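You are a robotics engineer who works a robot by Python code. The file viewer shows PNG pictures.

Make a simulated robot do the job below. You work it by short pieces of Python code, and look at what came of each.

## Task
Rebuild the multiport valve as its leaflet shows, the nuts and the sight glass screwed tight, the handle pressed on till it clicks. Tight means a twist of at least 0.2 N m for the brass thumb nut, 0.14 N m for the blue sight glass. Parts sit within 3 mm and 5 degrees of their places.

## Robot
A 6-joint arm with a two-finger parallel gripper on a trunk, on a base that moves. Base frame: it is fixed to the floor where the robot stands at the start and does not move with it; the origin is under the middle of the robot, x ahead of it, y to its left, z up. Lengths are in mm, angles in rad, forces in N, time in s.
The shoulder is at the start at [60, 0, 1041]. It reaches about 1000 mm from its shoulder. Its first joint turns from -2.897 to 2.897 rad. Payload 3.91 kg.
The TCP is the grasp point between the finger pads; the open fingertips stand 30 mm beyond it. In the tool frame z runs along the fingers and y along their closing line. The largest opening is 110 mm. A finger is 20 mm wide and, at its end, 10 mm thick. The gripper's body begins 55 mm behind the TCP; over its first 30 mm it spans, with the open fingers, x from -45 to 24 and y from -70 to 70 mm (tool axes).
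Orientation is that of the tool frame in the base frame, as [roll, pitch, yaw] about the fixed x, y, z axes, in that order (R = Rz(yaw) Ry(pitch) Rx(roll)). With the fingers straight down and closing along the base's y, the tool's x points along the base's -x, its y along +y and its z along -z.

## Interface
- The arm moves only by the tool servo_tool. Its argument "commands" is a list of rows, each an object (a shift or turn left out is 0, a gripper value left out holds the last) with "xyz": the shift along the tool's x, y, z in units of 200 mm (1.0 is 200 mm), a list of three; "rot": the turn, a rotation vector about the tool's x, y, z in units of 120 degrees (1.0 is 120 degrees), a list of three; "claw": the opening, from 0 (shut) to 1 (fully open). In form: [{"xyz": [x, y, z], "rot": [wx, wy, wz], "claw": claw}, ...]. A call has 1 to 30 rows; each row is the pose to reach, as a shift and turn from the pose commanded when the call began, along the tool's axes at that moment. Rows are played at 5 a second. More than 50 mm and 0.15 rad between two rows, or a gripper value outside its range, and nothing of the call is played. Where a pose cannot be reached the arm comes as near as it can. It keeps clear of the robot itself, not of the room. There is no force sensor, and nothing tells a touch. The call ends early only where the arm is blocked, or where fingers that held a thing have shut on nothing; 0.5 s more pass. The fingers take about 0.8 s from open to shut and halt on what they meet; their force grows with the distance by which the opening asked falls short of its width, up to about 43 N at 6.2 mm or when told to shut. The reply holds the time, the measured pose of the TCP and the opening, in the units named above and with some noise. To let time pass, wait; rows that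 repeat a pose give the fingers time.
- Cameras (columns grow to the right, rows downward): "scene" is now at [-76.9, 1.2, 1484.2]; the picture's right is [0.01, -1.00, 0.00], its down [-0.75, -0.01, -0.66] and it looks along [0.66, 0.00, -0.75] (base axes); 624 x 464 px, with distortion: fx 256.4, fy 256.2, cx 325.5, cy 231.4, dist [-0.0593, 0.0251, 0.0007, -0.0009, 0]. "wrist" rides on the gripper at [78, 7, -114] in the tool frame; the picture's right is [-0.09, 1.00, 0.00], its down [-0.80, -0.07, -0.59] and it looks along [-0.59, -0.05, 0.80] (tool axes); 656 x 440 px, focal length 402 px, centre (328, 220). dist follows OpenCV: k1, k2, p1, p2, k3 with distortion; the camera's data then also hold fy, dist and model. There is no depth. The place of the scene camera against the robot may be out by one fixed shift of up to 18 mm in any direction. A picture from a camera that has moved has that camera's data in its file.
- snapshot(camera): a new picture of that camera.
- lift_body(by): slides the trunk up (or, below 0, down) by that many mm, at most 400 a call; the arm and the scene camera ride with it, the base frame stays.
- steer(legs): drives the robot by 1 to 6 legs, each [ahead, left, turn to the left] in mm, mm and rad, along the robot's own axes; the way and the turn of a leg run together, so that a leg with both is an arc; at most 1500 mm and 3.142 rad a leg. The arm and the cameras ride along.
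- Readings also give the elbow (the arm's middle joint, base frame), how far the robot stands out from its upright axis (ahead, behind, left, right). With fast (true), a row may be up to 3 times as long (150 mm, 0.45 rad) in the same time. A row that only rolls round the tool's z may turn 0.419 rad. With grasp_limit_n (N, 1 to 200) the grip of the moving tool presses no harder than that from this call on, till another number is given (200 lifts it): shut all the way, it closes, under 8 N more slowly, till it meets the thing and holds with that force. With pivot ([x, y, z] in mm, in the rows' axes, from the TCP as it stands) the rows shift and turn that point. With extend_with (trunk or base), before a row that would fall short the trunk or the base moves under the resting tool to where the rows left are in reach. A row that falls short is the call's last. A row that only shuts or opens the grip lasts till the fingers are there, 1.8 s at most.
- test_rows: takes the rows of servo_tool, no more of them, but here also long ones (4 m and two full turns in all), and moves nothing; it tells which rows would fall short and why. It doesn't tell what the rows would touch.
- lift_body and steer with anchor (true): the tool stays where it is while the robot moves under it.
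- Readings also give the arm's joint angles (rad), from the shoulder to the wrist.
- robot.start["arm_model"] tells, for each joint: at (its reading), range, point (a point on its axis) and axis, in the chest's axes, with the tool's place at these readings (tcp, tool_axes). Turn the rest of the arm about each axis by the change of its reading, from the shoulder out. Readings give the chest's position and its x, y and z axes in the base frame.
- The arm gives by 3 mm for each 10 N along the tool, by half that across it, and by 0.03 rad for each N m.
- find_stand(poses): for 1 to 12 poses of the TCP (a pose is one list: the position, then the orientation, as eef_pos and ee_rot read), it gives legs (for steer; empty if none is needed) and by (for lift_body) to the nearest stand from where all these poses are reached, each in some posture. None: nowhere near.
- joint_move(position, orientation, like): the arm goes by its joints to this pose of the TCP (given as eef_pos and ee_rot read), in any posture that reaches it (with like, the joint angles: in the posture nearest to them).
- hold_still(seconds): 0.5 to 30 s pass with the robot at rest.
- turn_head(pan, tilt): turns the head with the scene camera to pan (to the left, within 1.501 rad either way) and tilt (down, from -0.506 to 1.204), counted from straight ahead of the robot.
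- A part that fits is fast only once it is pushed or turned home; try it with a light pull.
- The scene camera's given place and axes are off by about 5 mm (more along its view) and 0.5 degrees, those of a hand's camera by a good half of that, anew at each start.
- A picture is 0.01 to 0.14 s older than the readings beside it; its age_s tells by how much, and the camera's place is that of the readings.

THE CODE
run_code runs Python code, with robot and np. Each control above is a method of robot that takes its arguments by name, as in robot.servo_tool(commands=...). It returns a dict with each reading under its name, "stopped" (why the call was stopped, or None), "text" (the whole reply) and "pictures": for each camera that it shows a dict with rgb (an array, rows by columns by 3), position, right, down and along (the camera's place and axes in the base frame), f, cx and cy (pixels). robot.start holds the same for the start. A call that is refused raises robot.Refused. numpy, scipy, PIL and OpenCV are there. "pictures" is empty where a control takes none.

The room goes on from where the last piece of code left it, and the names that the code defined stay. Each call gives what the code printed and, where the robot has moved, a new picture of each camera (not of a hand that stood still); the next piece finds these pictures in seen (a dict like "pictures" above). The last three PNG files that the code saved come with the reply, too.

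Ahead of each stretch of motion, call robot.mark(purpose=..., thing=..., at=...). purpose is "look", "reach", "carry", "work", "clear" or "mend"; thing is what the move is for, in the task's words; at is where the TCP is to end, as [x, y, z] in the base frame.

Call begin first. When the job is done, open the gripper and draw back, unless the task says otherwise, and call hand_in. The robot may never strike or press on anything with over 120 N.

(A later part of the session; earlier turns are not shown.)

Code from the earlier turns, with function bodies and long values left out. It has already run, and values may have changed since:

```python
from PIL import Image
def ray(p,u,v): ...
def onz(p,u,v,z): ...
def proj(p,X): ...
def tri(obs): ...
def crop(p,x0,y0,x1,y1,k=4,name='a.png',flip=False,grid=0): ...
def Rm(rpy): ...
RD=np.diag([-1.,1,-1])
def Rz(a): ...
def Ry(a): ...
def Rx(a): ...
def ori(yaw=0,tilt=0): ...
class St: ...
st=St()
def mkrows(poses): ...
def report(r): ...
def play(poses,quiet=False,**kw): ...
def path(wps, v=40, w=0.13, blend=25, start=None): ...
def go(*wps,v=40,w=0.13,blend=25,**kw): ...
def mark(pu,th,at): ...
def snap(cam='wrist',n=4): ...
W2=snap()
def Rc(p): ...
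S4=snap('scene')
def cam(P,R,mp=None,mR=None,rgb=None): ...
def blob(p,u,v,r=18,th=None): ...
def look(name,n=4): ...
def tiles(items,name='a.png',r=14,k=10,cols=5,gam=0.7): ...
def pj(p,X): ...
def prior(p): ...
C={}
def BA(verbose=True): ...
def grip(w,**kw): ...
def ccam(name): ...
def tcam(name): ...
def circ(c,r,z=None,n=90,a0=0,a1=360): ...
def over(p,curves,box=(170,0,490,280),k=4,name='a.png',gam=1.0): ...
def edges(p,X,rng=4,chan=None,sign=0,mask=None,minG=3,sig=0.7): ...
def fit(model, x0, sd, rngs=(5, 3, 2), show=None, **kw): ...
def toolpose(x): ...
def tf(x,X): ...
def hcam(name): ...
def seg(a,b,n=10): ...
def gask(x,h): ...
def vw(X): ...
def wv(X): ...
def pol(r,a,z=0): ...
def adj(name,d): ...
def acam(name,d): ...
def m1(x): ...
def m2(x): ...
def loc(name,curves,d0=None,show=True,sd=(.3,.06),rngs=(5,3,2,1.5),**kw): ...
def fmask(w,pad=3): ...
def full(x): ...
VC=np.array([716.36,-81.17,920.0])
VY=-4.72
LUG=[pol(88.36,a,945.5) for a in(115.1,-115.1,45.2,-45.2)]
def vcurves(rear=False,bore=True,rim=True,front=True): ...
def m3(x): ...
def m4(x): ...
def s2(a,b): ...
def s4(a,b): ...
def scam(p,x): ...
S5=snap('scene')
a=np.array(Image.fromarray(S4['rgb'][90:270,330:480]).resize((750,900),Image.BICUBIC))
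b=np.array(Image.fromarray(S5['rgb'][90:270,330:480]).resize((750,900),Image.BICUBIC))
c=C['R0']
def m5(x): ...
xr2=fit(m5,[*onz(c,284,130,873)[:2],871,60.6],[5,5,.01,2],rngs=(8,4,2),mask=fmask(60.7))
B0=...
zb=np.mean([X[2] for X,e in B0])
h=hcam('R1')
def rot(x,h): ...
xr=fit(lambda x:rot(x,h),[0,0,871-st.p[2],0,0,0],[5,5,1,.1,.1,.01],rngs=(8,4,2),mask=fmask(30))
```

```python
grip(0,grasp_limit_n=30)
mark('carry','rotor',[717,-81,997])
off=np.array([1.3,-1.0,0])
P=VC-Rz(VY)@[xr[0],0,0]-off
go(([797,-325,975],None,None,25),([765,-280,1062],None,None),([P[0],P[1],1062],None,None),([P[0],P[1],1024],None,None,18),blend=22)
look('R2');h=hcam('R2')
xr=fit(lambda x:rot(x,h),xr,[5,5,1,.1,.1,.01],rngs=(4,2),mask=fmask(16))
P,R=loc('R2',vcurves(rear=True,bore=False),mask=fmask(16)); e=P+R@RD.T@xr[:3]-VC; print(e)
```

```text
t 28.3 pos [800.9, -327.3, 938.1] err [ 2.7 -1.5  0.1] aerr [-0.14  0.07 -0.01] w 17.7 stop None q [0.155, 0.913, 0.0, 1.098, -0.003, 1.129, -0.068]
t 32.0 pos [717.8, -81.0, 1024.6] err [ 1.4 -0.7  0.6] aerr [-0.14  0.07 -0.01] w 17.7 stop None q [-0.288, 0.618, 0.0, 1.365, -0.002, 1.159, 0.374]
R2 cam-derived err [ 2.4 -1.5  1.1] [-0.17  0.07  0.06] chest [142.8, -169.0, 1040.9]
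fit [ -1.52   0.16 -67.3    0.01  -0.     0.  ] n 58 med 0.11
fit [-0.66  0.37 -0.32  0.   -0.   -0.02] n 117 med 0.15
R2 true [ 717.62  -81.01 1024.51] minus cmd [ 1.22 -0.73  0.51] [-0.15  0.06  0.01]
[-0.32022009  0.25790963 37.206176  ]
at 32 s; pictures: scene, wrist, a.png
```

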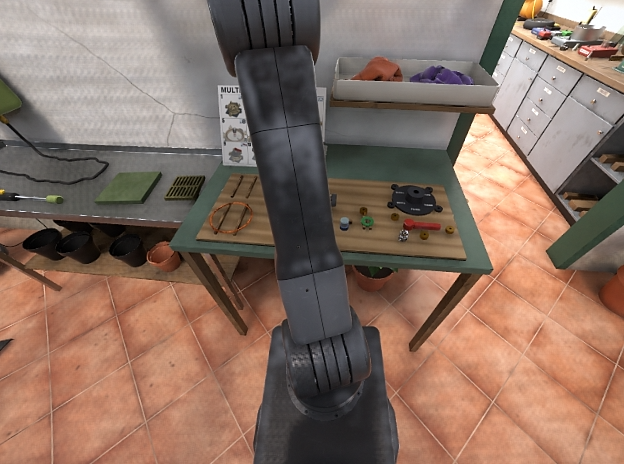

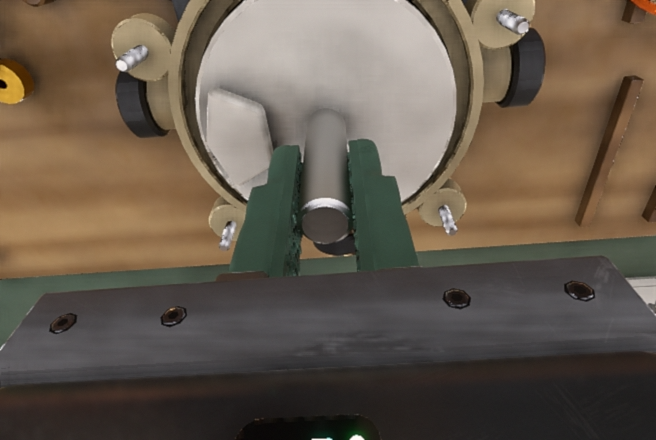

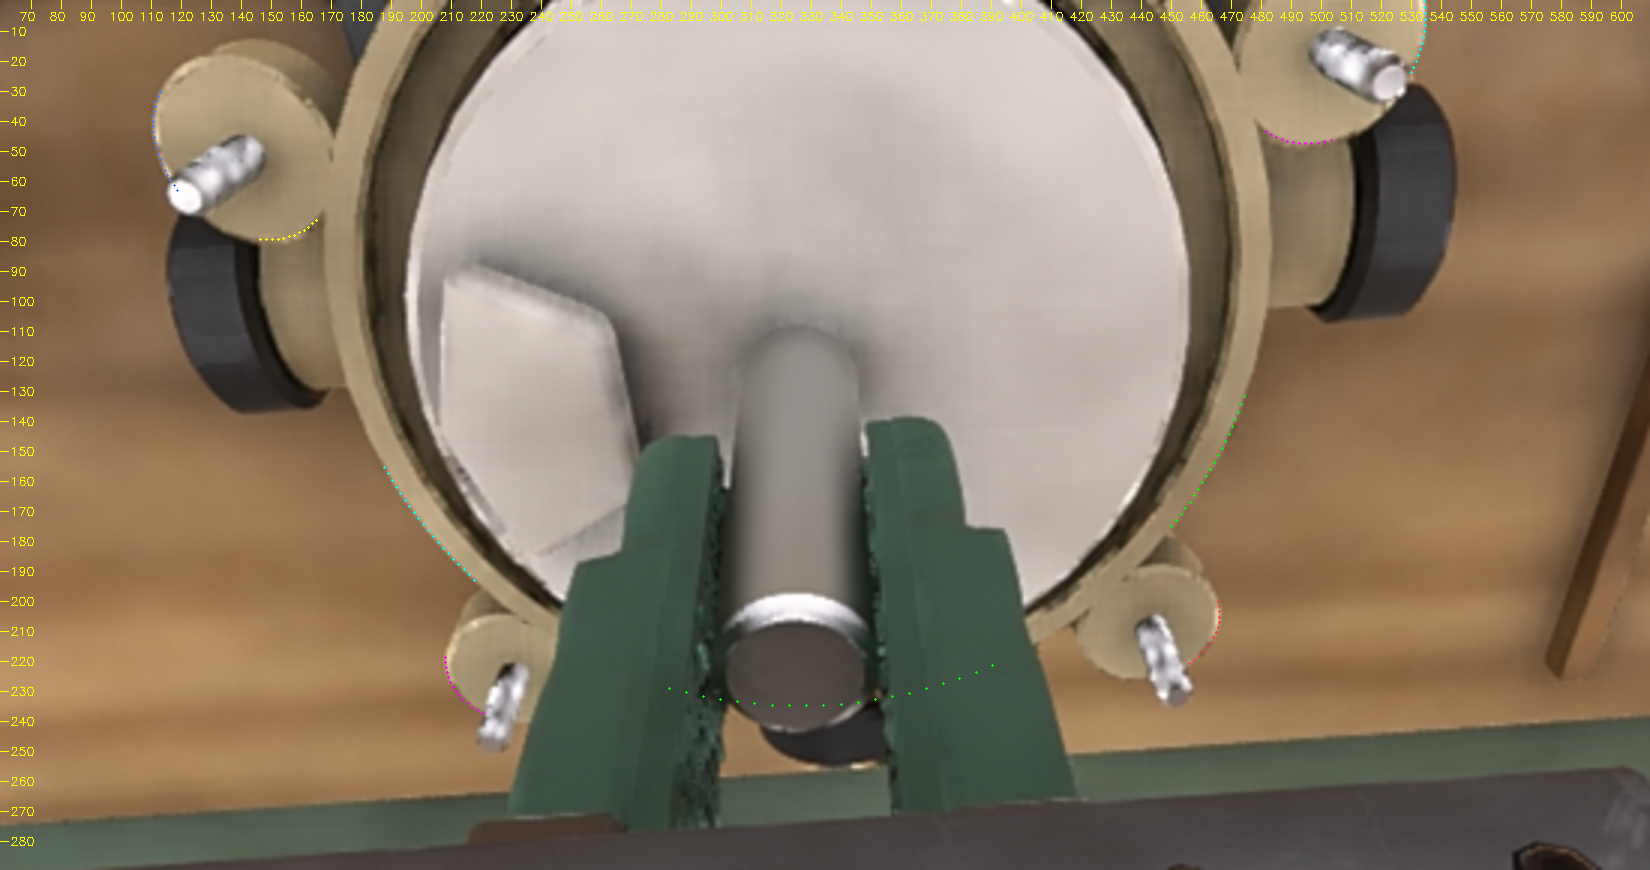

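```python
for z in(-59,-57,-55):
    a,b,d=[onz(h,*uv,z)-xr[:3] for uv in[(207.5,92),(237,185.5),(206,147)]]
    print([(np.hypot(*q[:2]).round(1),np.degrees(np.arctan2(q[1],q[0])).round(1)) for q in(a,b,d)],np.degrees(np.arctan2(*(b-a)[1::-1])).round(1))
a,b=[onz(h,*uv,-57) for uv in[(207.5,92),(237,185.5)]]; dy=np.degrees(np.arctan2(*(b-a)[1::-1]))
go(([st.p[0]+0.2,st.p[1]-0.2,1017],ori(VY-np.clip(dy,-3,3)),None),([st.p[0]+0.2,st.p[1]-0.2,996.3],None,None),v=6)
look('R3');h=hcam('R3')
xr3=fit(lambda x:rot(x,h),xr,[5,5,1,.1,.1,.01],rngs=(4,2),mask=fmask(16))
P,R=loc('R3',vcurves(rear=True,bore=False),mask=fmask(16)); e=P+R@RD.T@xr3[:3]-VC; print(e)
```

```text
[(np.float64(53.6), np.float64(-114.5)), (np.float64(53.0), np.float64(-61.8)), (np.float64(56.4), np.float64(-86.9))] 2.6
[(np.float64(53.3), np.float64(-115.4)), (np.float64(51.9), np.float64(-62.6)), (np.float64(55.7), np.float64(-87.8))] 2.6
[(np.float64(53.0), np.float64(-116.3)), (np.float64(50.8), np.float64(-63.4)), (np.float64(54.9), np.float64(-88.8))] 2.6
t 33.5 pos [718.4, -81.1, 999.4] err [ 1.8 -0.6  3.1] aerr [-0.1  -0.1   0.31] w 17.7 stop None q [-0.288, 0.651, 0.0, 1.395, -0.002, 1.096, 0.415]
R3 cam-derived err [2.3 0.2 3.6] [-0.2  -0.12  0.19] chest [142.6, -169.0, 1041.1]
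fit [  1.1   -0.1  -71.46   0.    -0.     0.  ] n 58 med 0.11
fit [-1.35 -0.84 -0.16 -0.   -0.33 -0.01] n 124 med 0.2
R3 true [717.3  -81.53 999.5 ] minus cmd [ 0.7  -1.05  3.2 ] [-0.16 -0.44  0.24]
[ 2.56550993 -0.78880913  8.05003917]
at 34 s; pictures: scene, wrist, a.png
```

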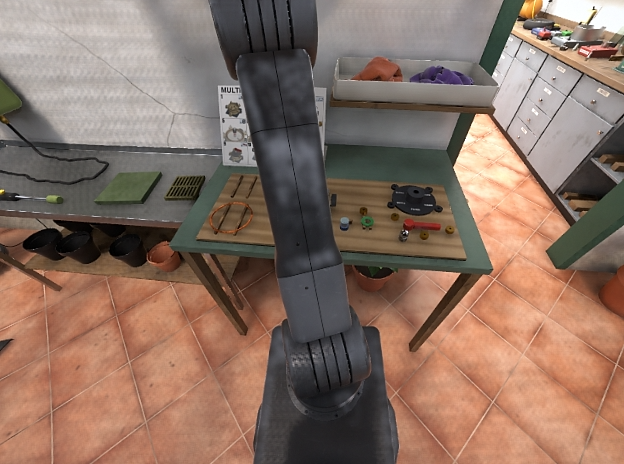

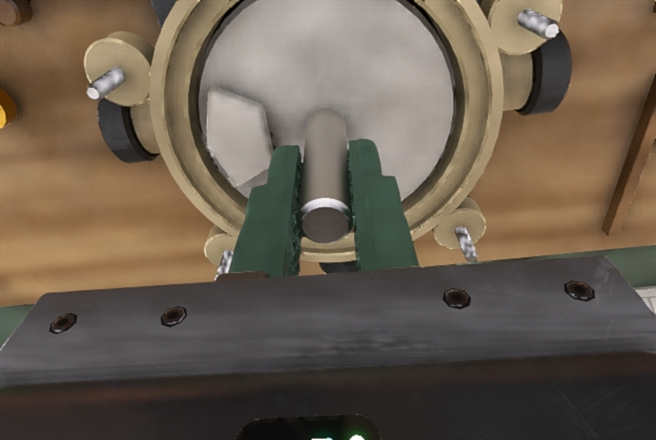

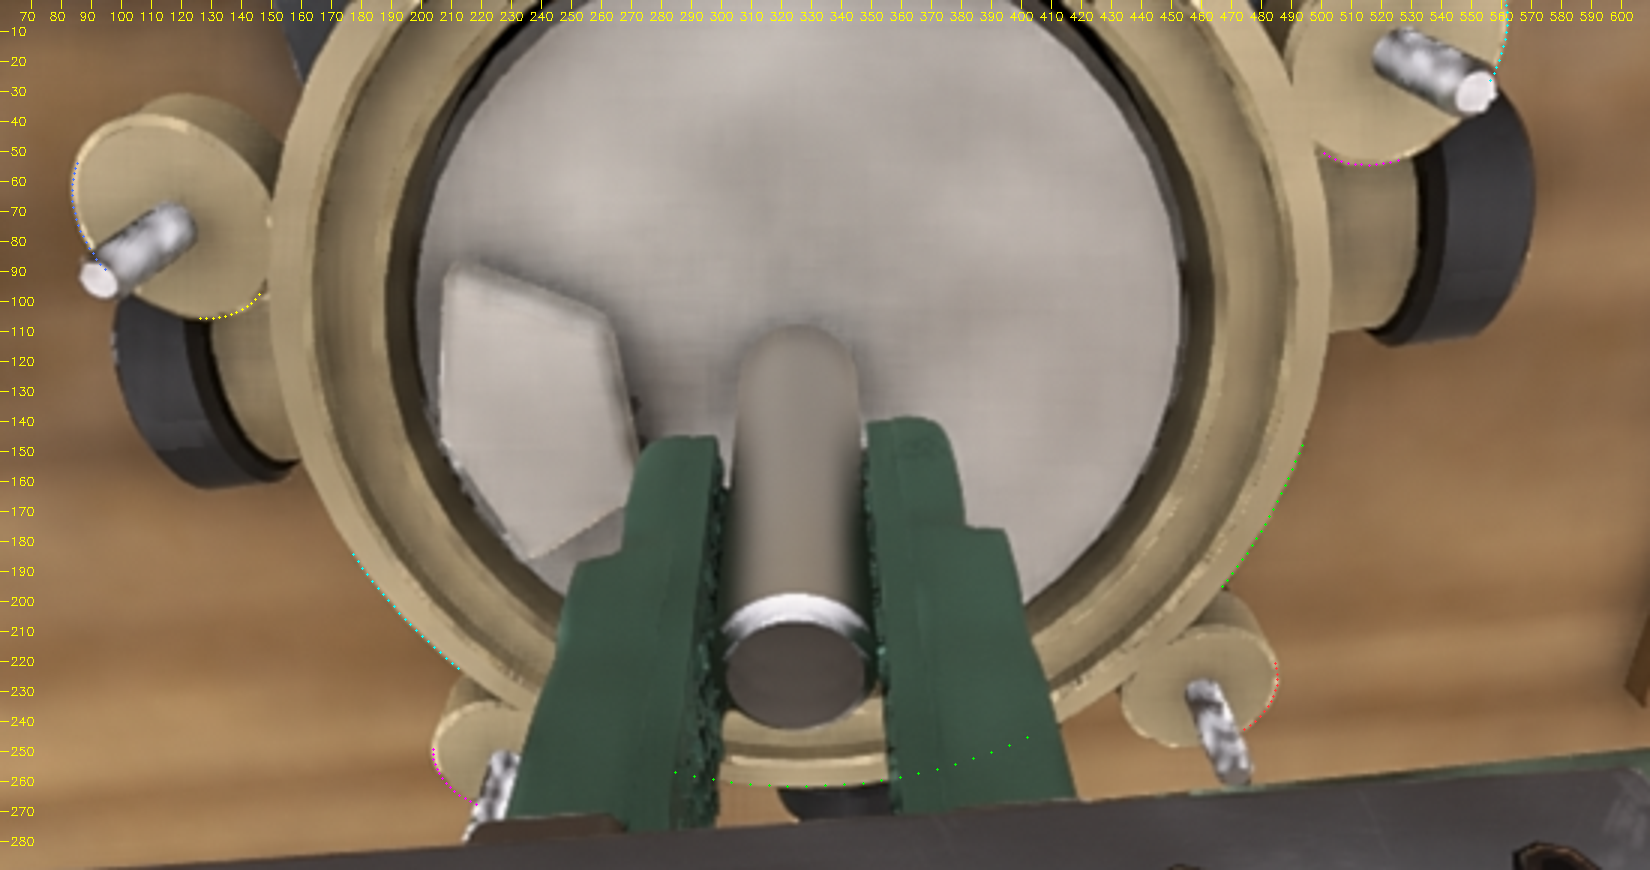

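```python
def ringpts(p,mask=None):
    im=p['rgb'].astype(float); o=(im[...,0]-im[...,1]*1.0-0.3*im[...,2])/(im[...,0]+20); return o
def torus(c,X,rt):
    # the two silhouette curves of a tube of radius rt round the curve X
    t=np.gradient(X,axis=0); n=np.cross(t,X-c['position']); n/=np.linalg.norm(n,axis=1)[:,None]
    return [(c,X+rt*n),(c,X-rt*n)]
OC=dict(chan=[1,-1.2,0],minG=2)
xo=fit(lambda x:sum([torus(C[w],circ(x,x[3]),x[4]) for w in('W0','W1','W3')],[]),[651,145,873,66,2.5],[5,5,5,3,.5],rngs=(3,3,2,1.5),mask=fmask(110),**OC)
over(C['W3'],[m[1] for m in torus(C['W3'],circ(xo,xo[3]),xo[4])],(310,110,500,280),5,'b.png')
mark('clear','rotor',[st.p[0],st.p[1],1055])
grip(32)
go(([st.p[0],st.p[1],1052],None,None),quiet=True)
G=xo[:3]+Rz(VY)@[0,xo[3],0];print(G)
mark('reach','O-ring',[G[0],G[1],900])
go(([700,-10,1058],ori(VY),None),([G[0]-1,G[1]-10,975],None,26),([G[0]-1,G[1]+1,918],None,22,25),blend=35)
look('O0');c=ccam('O0')
xo2=fit(lambda x:torus(c,circ(x,xo[3],n=180),x[3]),[*xo[:3],xo[4]],[5,5,.3,.5],rngs=(5,3,2,1.5),mask=fmask(22),**OC)
over(c,[m[1] for m in torus(c,circ(xo2,xo[3]),xo2[3])],(0,0,450,290),3)
```

```text
fit [654.92 145.2  872.51  66.4    2.41] n 482 med 0.2
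t 34.5 pos [718.3, -81.3, 996.4] err [ 1.7 -0.8  0.1] aerr [-0.09  0.01  0.31] w 32.7 stop None q [-0.288, 0.653, 0.0, 1.4, -0.002, 1.089, 0.415]
[660.38113752 211.37648251 872.50916597]
t 38.2 pos [659.7, 210.9, 915.7] err [ 0.3 -1.5 -2.3] aerr [-0.38  0.03  0.22] w 22.7 stop None q [-0.799, 0.897, 0.0, 1.206, -0.005, 1.042, 0.883]
O0 cam-derived err [-0.2 -1.1 -1.9] [-0.42 -0.02  0.25] chest [143.1, -167.3, 1041.0]
fit [655.02 144.79 872.64   2.29] n 260 med 0.2
at 38 s; pictures: scene, wrist, b.png, a.png
```

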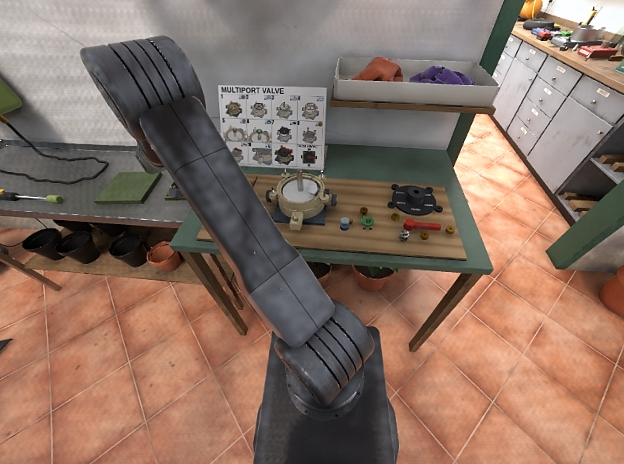

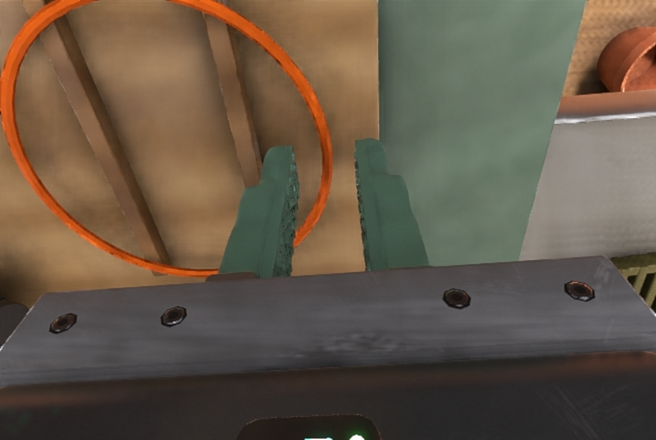

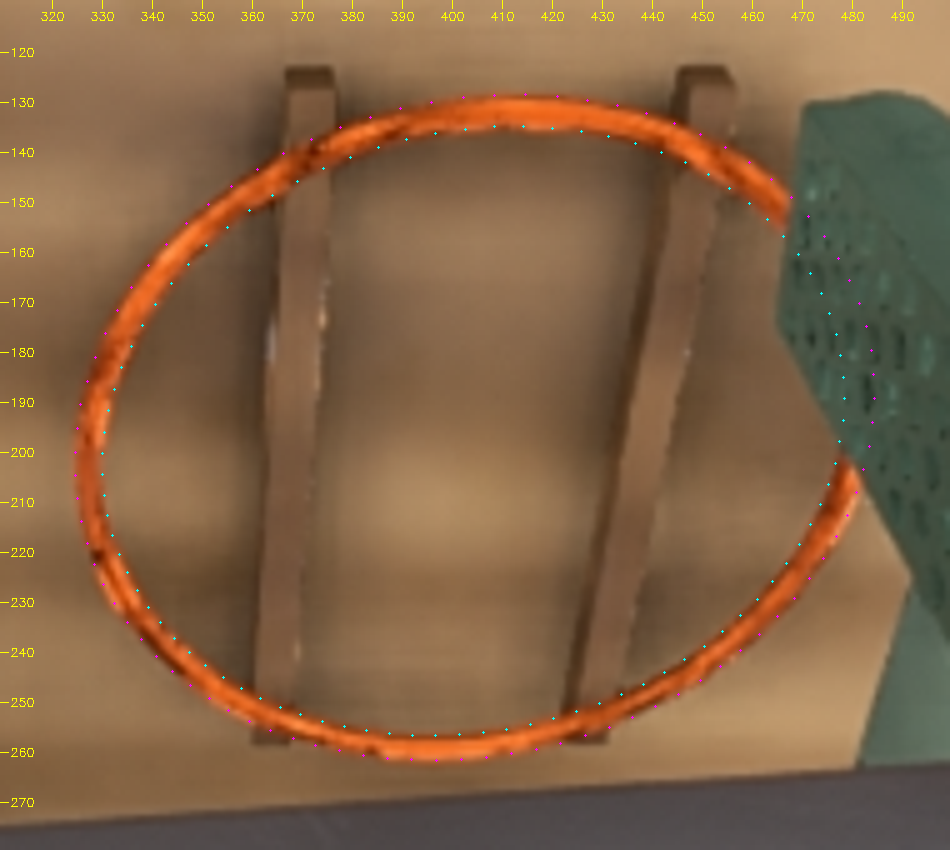

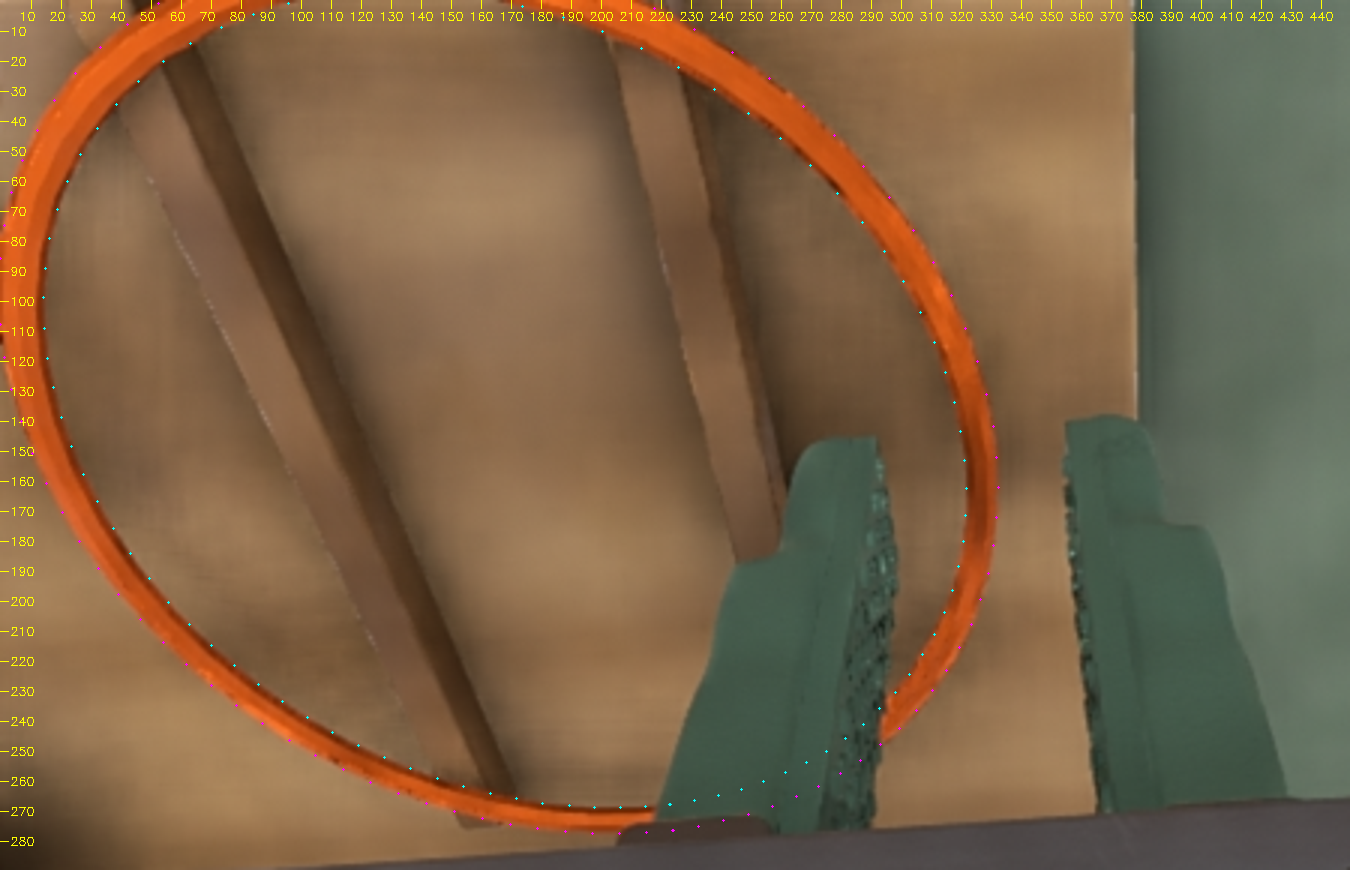

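```python
go(([660.0,211.9,900.6],None,None),v=10)
grip(0,grasp_limit_n=25)
mark('carry','O-ring',[722,-15,976])
go(([662,208,960],None,None),v=25)
look('O1');h=hcam('O1')
def ringm(x,h): return torus(h,tf(x,circ([0,0,0],xo[3],n=180)),2.3)
xh=fit(lambda x:ringm(x,h),[0,-66,-27.5,0,0,0],[5,5,3,5,5,.01],rngs=(10,6,3,2,1.5),mask=fmask(4),**OC)
over(h,[m[1] for m in ringm(xh,h)],(0,0,450,290),3)
```

```text
t 39.2 pos [659.5, 210.4, 899.8] err [-0.5 -1.5 -0.8] aerr [-0.38  0.03  0.22] w 22.7 stop None q [-0.798, 0.922, 0.0, 1.213, -0.005, 1.009, 0.881]
t 40.3 pos [659.1, 210.1, 899.7] err [-0.9 -1.8 -0.9] aerr [-0.19  0.24  0.33] w 3.9 stop None q [-0.796, 0.922, 0.0, 1.213, 0.0, 1.011, 0.878]
t 41.5 pos [663.3, 206.3, 960.4] err [ 1.3 -1.7  0.4] aerr [-0.33 -0.15  0.22] w 4.0 stop None q [-0.791, 0.836, 0.0, 1.182, -0.007, 1.122, 0.874]
O1 cam-derived err [ 0.9 -0.8 -1.2] [-0.3  -0.21  0.28] chest [143.0, -167.3, 1041.0]
fit [ -0.01 -66.   -25.98   0.14  -0.34   0.  ] n 144 med 0.2
at 42 s; pictures: scene, wrist, a.png
```

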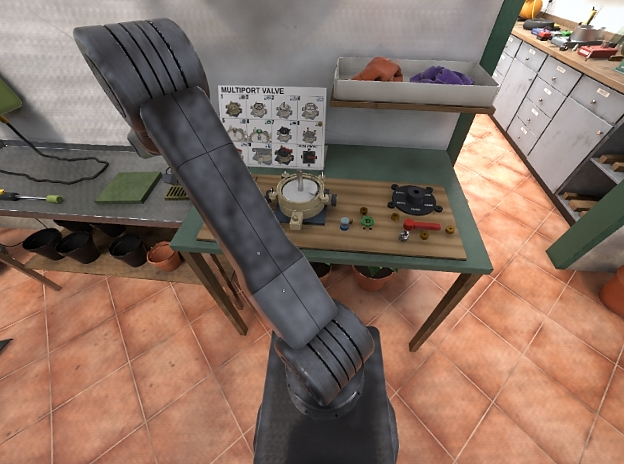

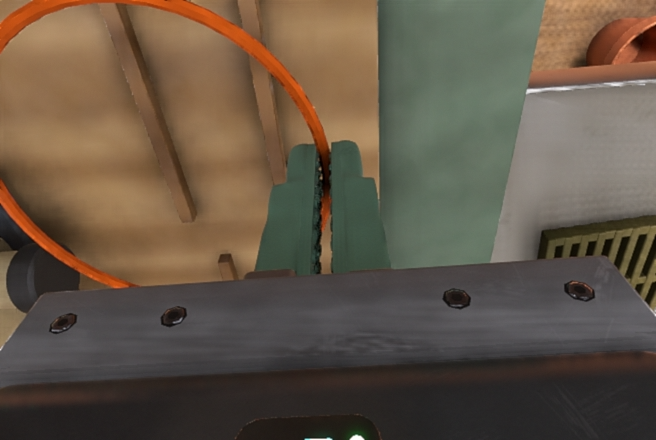

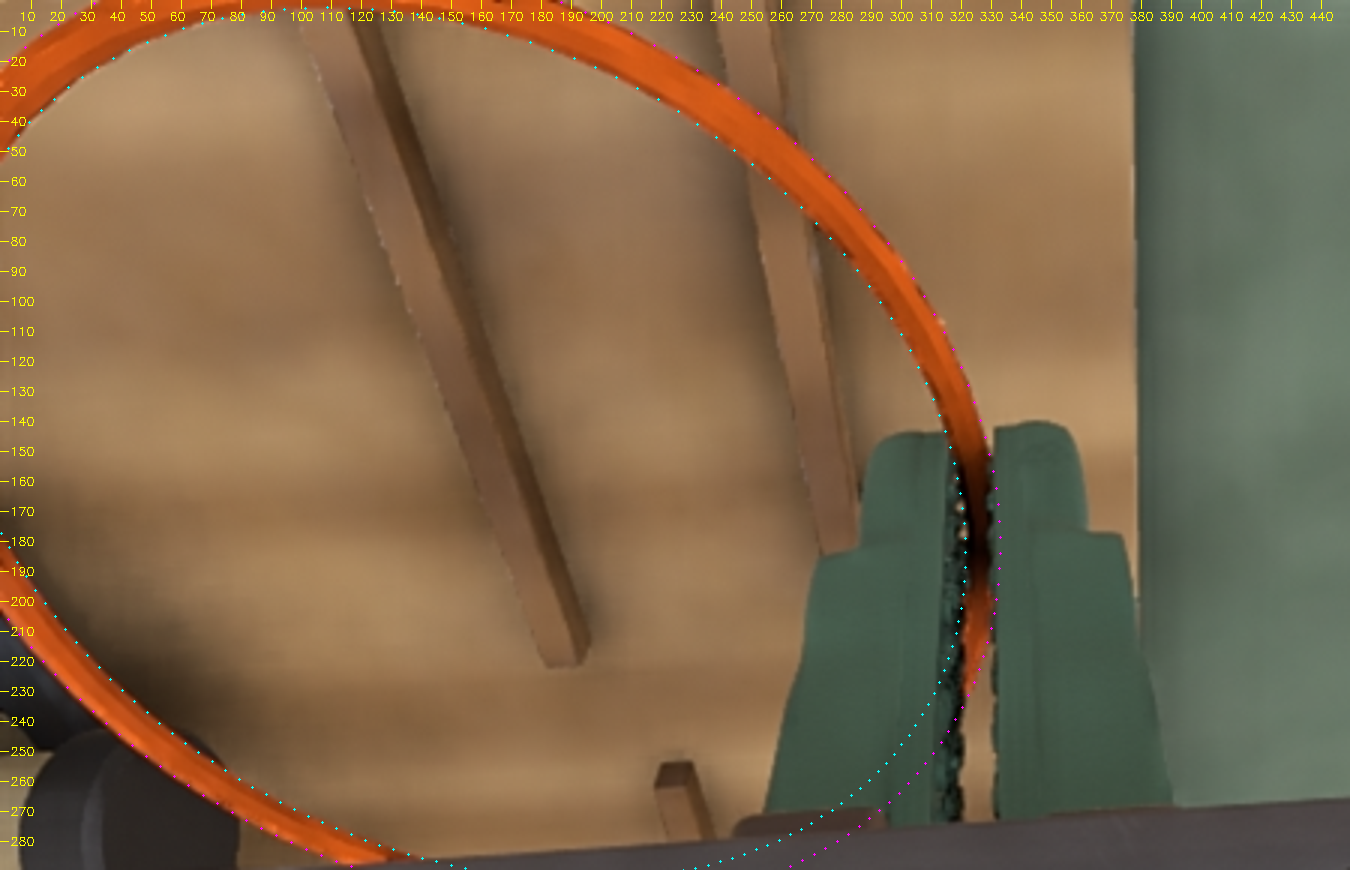

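```python
Ro=Rz(VY)@Rx(2.9)@RD
P=VC-Ro@RD.T@xh[:3]-off
go(([678,178,1035],None,None),([700,90,1064],Ro,None),([P[0],P[1],1062],None,None),([P[0],P[1],986],None,None,25),blend=25)
look('O2');h=hcam('O2')
xh=fit(lambda x:ringm(x,h),xh,[5,5,3,5,5,.01],rngs=(4,3,2,1.5),mask=fmask(4),**OC)
cur=vcurves(rear=True,bore=False)+[vw(circ([0,0],76.3,945.5,20,130,170))]
P,R=loc('O2',cur,mask=fmask(4),show=False); e=P+R@RD.T@xh[:3]-VC; print(e)
over(C['O2'],cur,(0,0,500,290),3)
```

```text
t 44.4 pos [721.0, -16.3, 989.7] err [ 0.6 -0.5  3.7] aerr [-0.39  0.15  0.27] w 4.0 stop None q [-0.386, 0.691, 0.0, 1.349, 0.045, 1.082, 0.445]
O2 cam-derived err [ 1.2 -0.4  1.9] [-0.4   0.13  0.27] chest [142.9, -167.7, 1041.7]
fit [ -0.03 -66.07 -26.26  -0.13  -0.2    0.  ] n 133 med 0.2
fit [-1.11 -1.09  0.09 -0.01  0.    0.01] n 59 med 0.35
O2 true [720.2  -17.33 988.88] minus cmd [-0.18 -1.55  2.88] [-0.41  0.14  0.28]
[-1.26692838 -0.83365144 39.78945225]
at 44 s; pictures: scene, wrist, a.png
```

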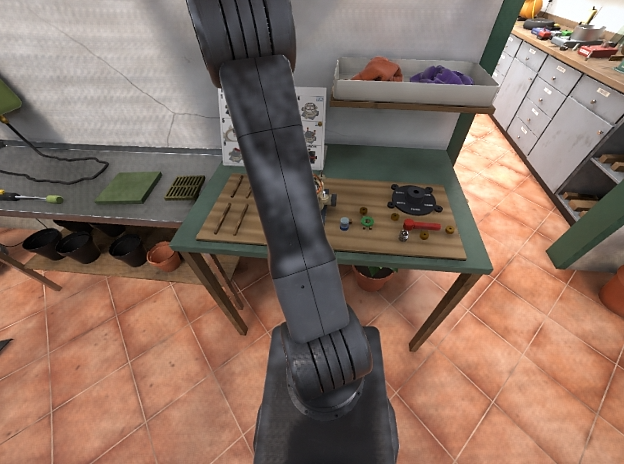

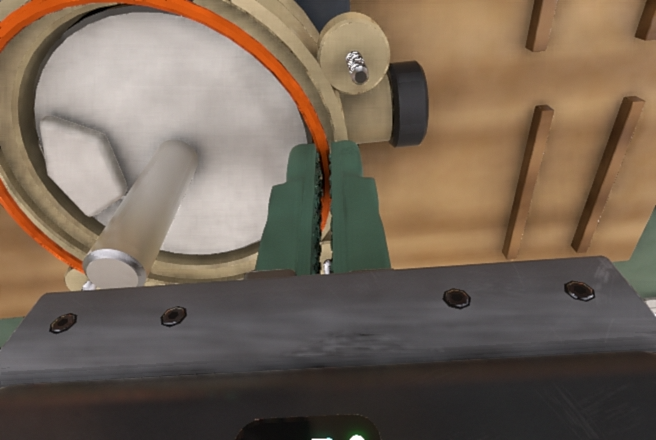

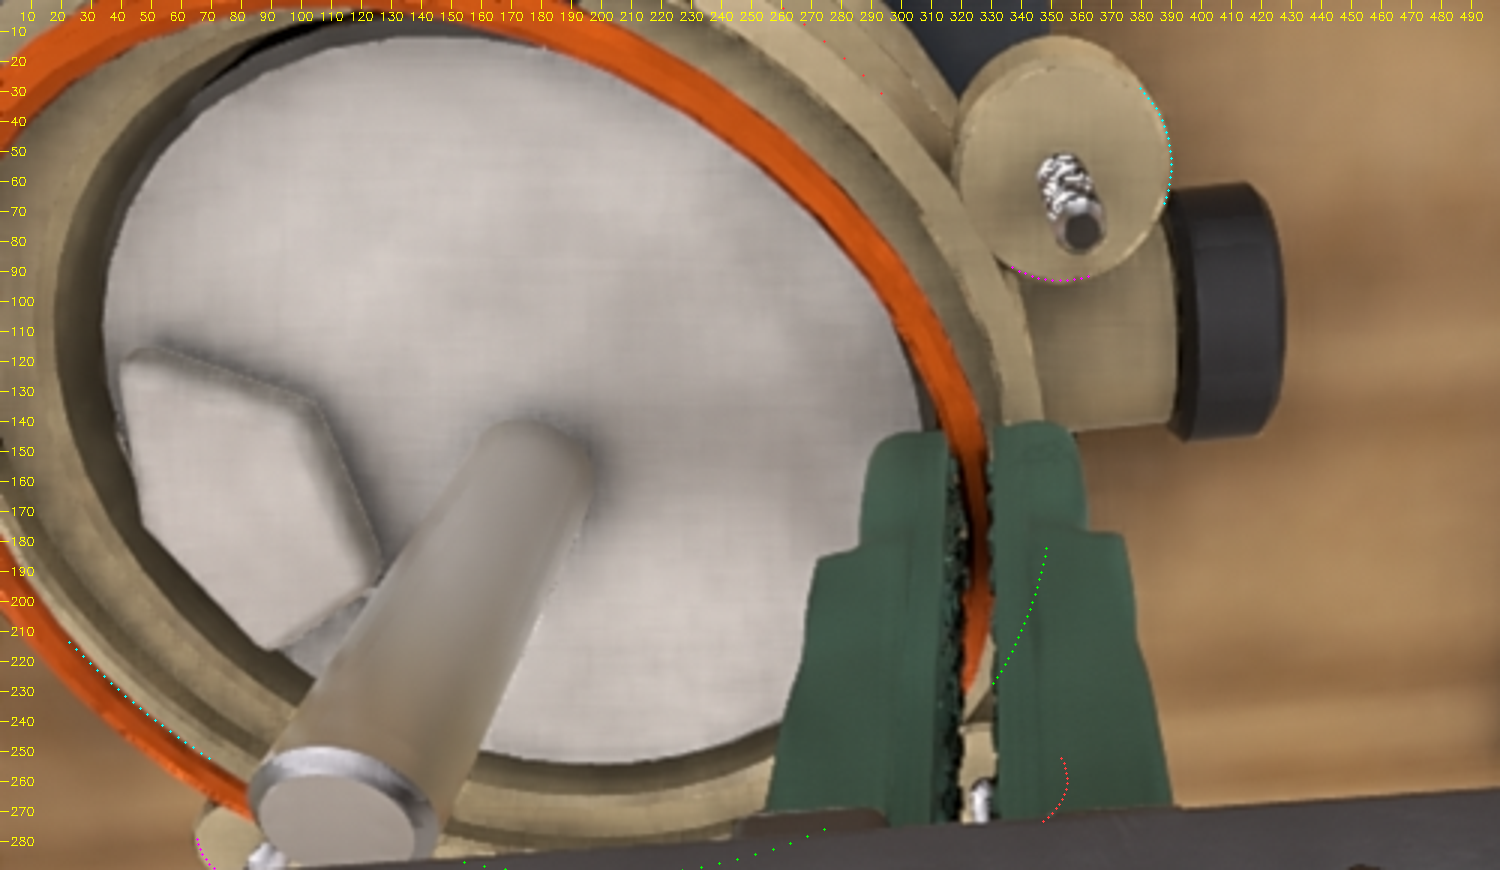

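```python
cur=[vw(X) for X in[circ(LUG[0],13.03,None,50,-40,135),circ([0,0],76.3,945.5,12,92,104),circ(LUG[3],13.03,None,10,-110,-70),circ([0,0],76.3,945.5,15,-78,-58),circ([0,0],58.6,934,40,-175,-110),circ([0,0],58.6,934,25,-15,35)]]
P,R=loc('O2',cur,mask=fmask(4),show=False,sd=(.5,.06)); e=P+R@RD.T@xh[:3]-VC; print(e)
over(C['O2'],cur,(0,0,500,290),3,'b.png')
go(([st.p[0]-e[0],st.p[1]-e[1],975.0],None,None),v=6)
look('O3');h=hcam('O3')
xh=fit(lambda x:ringm(x,h),xh,[5,5,3,5,5,.01],rngs=(4,3,2,1.5),mask=fmask(4),**OC)
P,R=loc('O3',cur[:3]+cur[4:],mask=fmask(4),show=False,sd=(.5,.06)); e=P+R@RD.T@xh[:3]-VC; print(e)
over(C['O3'],cur,(0,0,500,290),3)
```

```text
fit [-1.02 -1.   -1.25 -0.   -0.44 -0.23] n 125 med 0.2
O2 true [720.3  -17.24 987.54] minus cmd [-0.09 -1.45  1.54] [-0.4  -0.3   0.05]
[-1.21104231 -0.71027595 38.3975747 ]
t 45.4 pos [722.4, -15.0, 976.0] err [0.8 0.1 1. ] aerr [-0.39  0.15  0.27] w 4.0 stop None q [-0.386, 0.71, 0.0, 1.356, 0.045, 1.056, 0.445]
O3 cam-derived err [ 0.6 -0.9 -0. ] [-0.35  0.11  0.29] chest [142.9, -167.7, 1041.7]
fit [ -0.05 -65.91 -25.85   0.14  -0.16   0.  ] n 128 med 0.22
fit [-0.44 -0.91  1.51  0.43 -0.02  0.  ] n 114 med 0.19
O3 true [721.84 -16.38 977.01] minus cmd [ 0.25 -1.3   2.01] [0.06 0.11 0.29]
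[ 0.39054241  0.49618422 27.80255895]
at 45 s; pictures: scene, wrist, b.png, a.png
```

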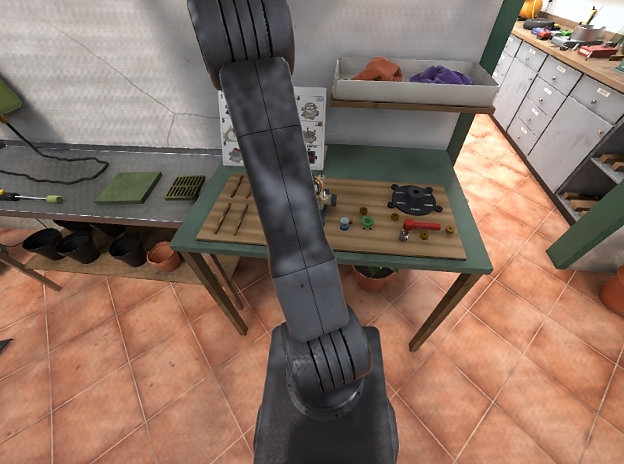

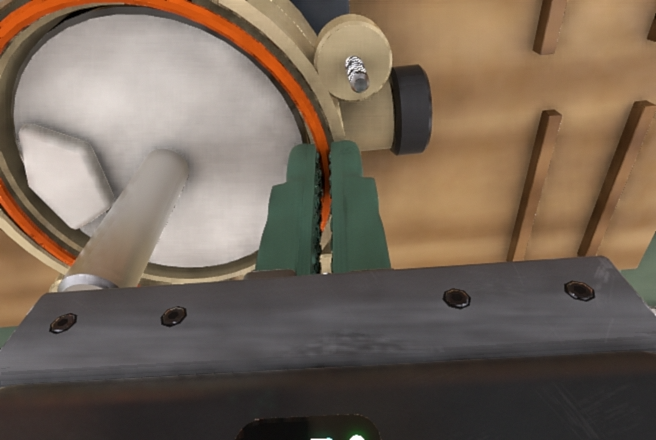

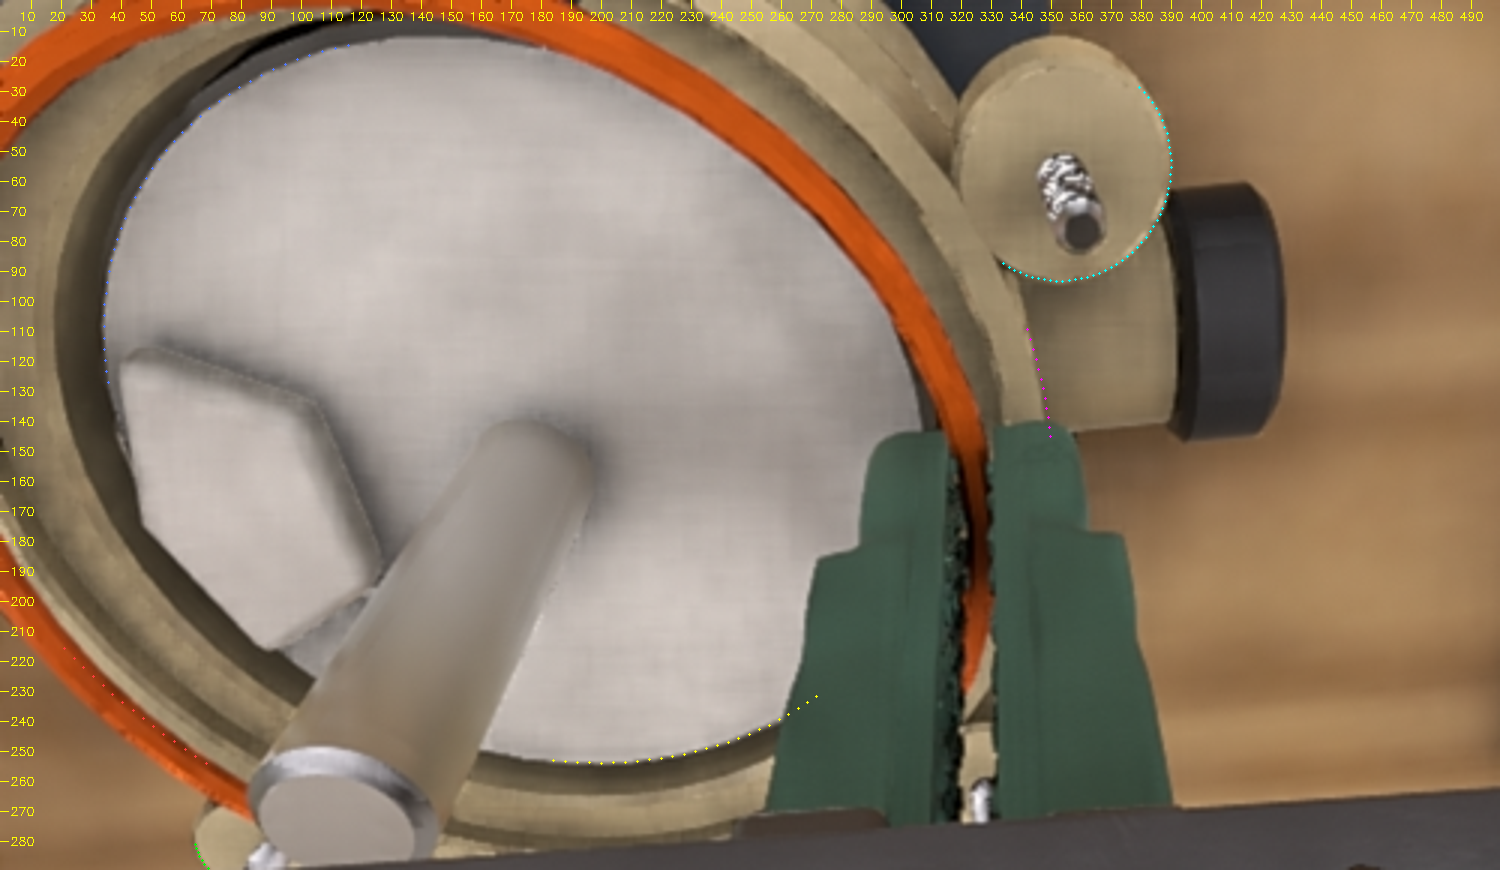

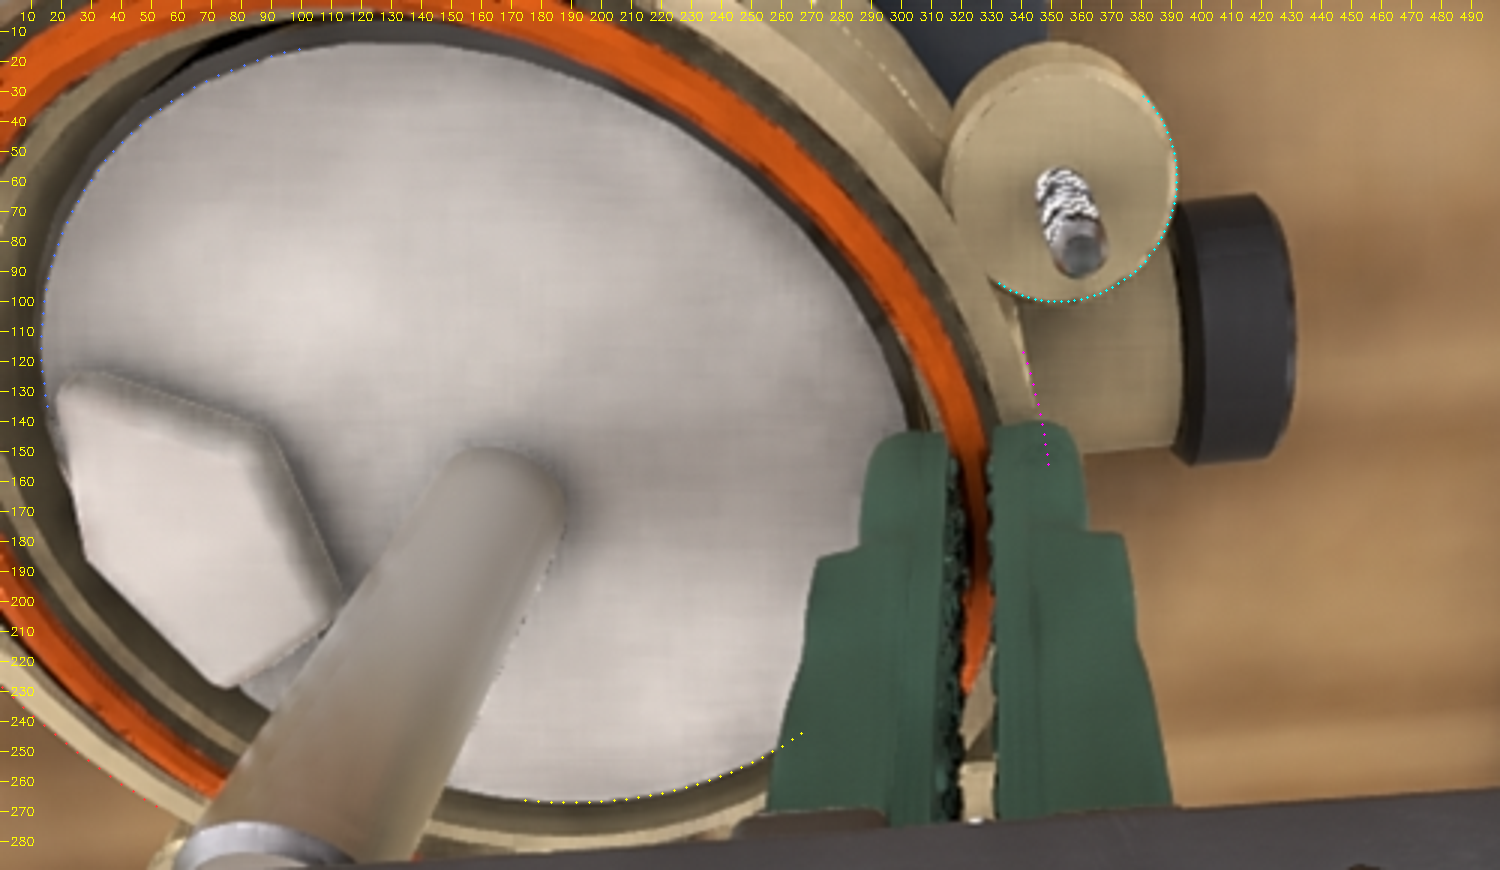

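```python
mark('clear','O-ring',[680,-70,1055])
grip(14)
go(([st.p[0],st.p[1],1015],None,30,25),([678,-70,1055],ori(VY),90),blend=20)
look('O4')
P,R=loc('O4',vcurves(rear=True,bore=False),mask=fmask(90),show=False);c=C['O4']
xs_=fit(lambda x:torus(c,vw(tf(x,circ([0,0,0],xo[3],n=180))),2.3),[0,0,942,0,0,0],[3,3,5,3,3,.01],rngs=(4,3,2,1.5),mask=fmask(90),**OC)
crop(c,150,0,510,280,4,'a.png',grid=10)
```

```text
t 46.5 pos [722.2, -15.0, 975.9] err [0.6 0.1 0.9] aerr [-0.39  0.15  0.27] w 14.1 stop None q [-0.386, 0.71, 0.0, 1.356, 0.045, 1.058, 0.445]
t 48.0 pos [678.0, -68.6, 1055.5] err [0.  1.4 0.5] aerr [-0.11 -0.22 -0.01] w 89.8 stop None q [-0.337, 0.51, 0.0, 1.443, -0.003, 1.183, 0.424]
O4 cam-derived err [2.6 0.4 0.1] [-0.12 -0.29 -0.01] chest [142.6, -167.9, 1041.7]
fit [ 0.2  -0.32 -0.44 -0.01 -0.   -0.01] n 135 med 0.2
O4 true [ 679.48  -69.4  1054.87] minus cmd [ 1.48  0.6  -0.13] [-0.12 -0.26 -0.02]
fit [  0.59   0.66 943.45   0.31  -0.13   0.  ] n 343 med 0.21
at 48 s; pictures: scene, wrist, a.png
```

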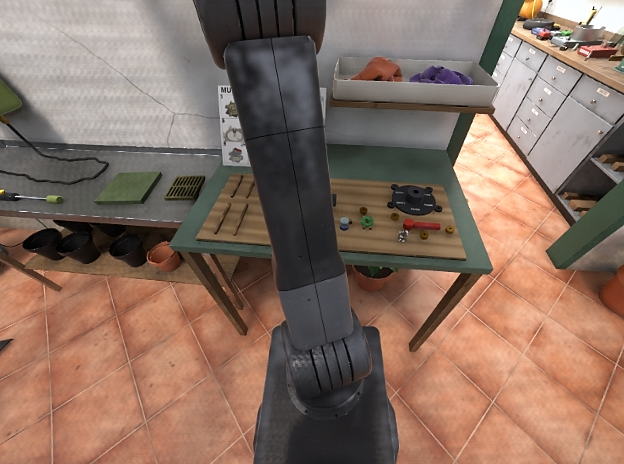

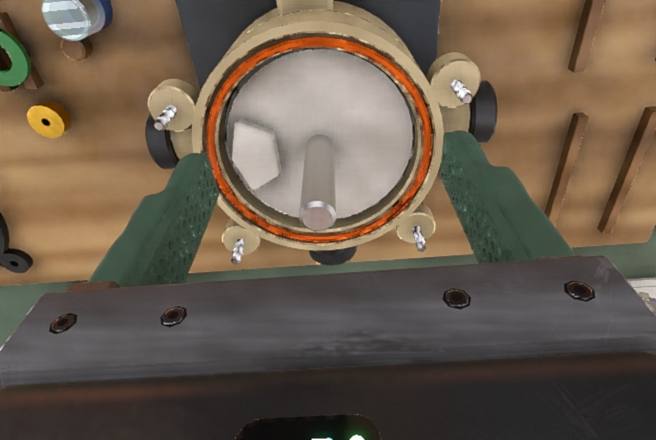

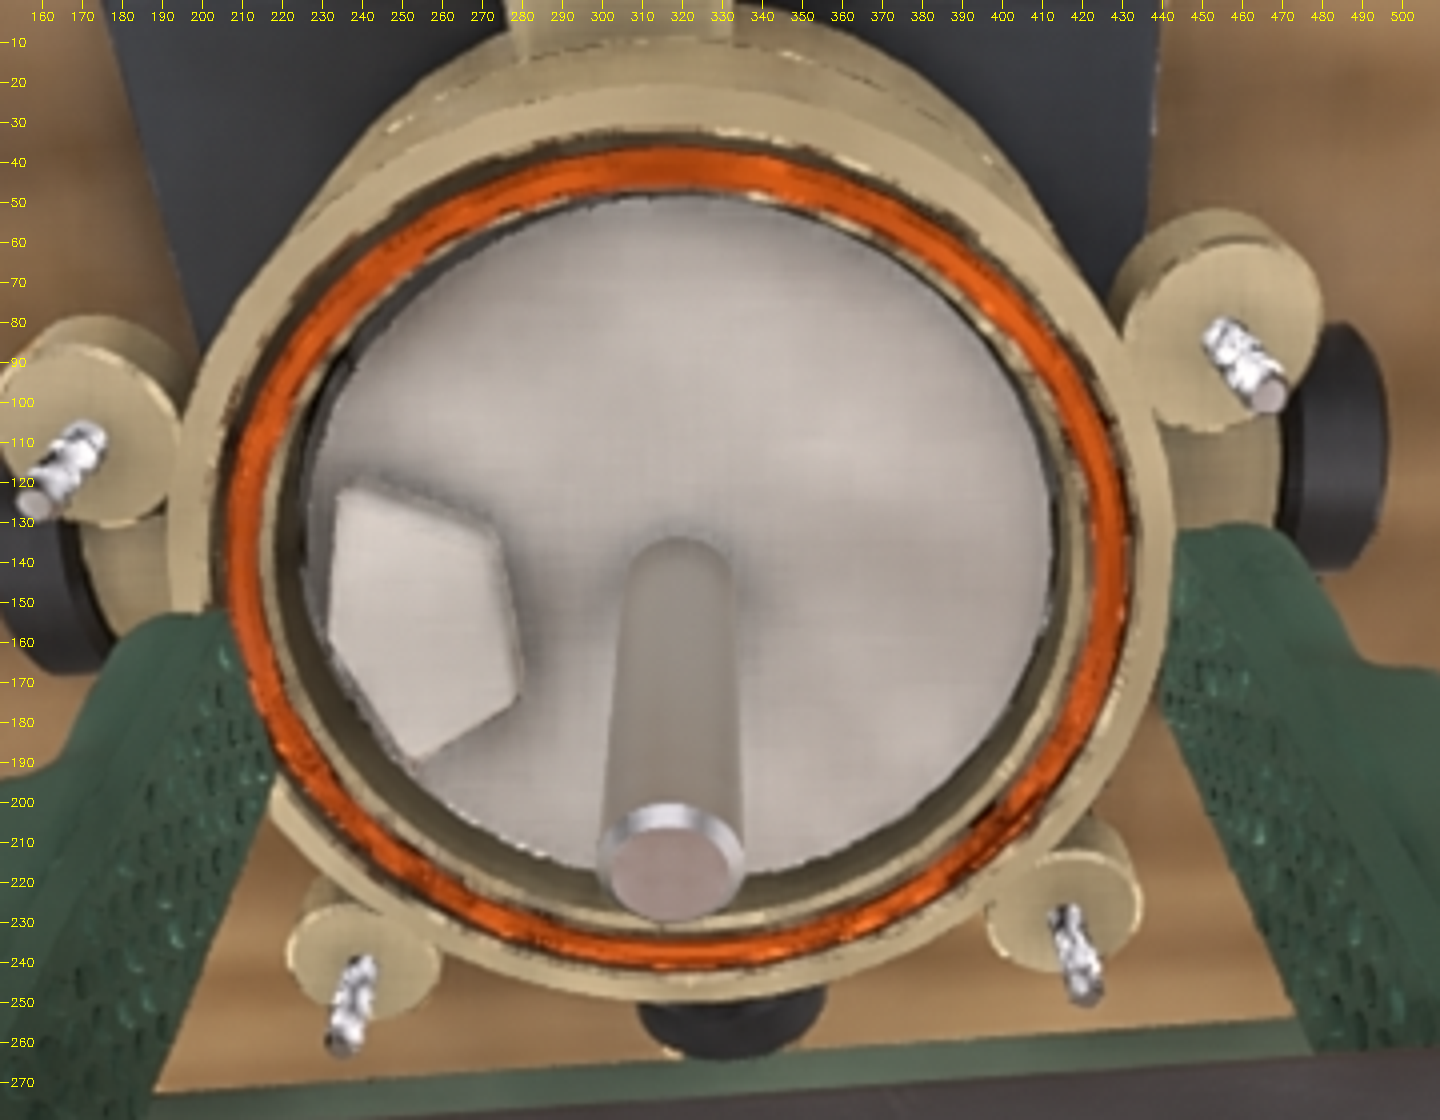

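```python
mark('reach','spring',[578,-400,900])
go(([620,-220,1050],None,None),([560,-398,985],ori(VY),90),blend=50)
look('P0');c=ccam('P0')
crop(c,0,0,656,290,2,'a.png',grid=20)
crop(c,250,60,390,220,7,'b.png',grid=10)
```

```text
t 51.1 pos [562.6, -399.2, 986.4] err [ 2.6 -1.2  1.4] aerr [-0.1  -0.11 -0.01] w 89.8 stop None q [0.417, 0.494, 0.0, 1.707, -0.002, 0.935, -0.33]
P0 cam-derived err [4.4 0.5 0.8] [-0.07 -0.17 -0.1 ] chest [143.6, -169.8, 1042.7]
at 51 s; pictures: scene, wrist, a.png, b.png
```

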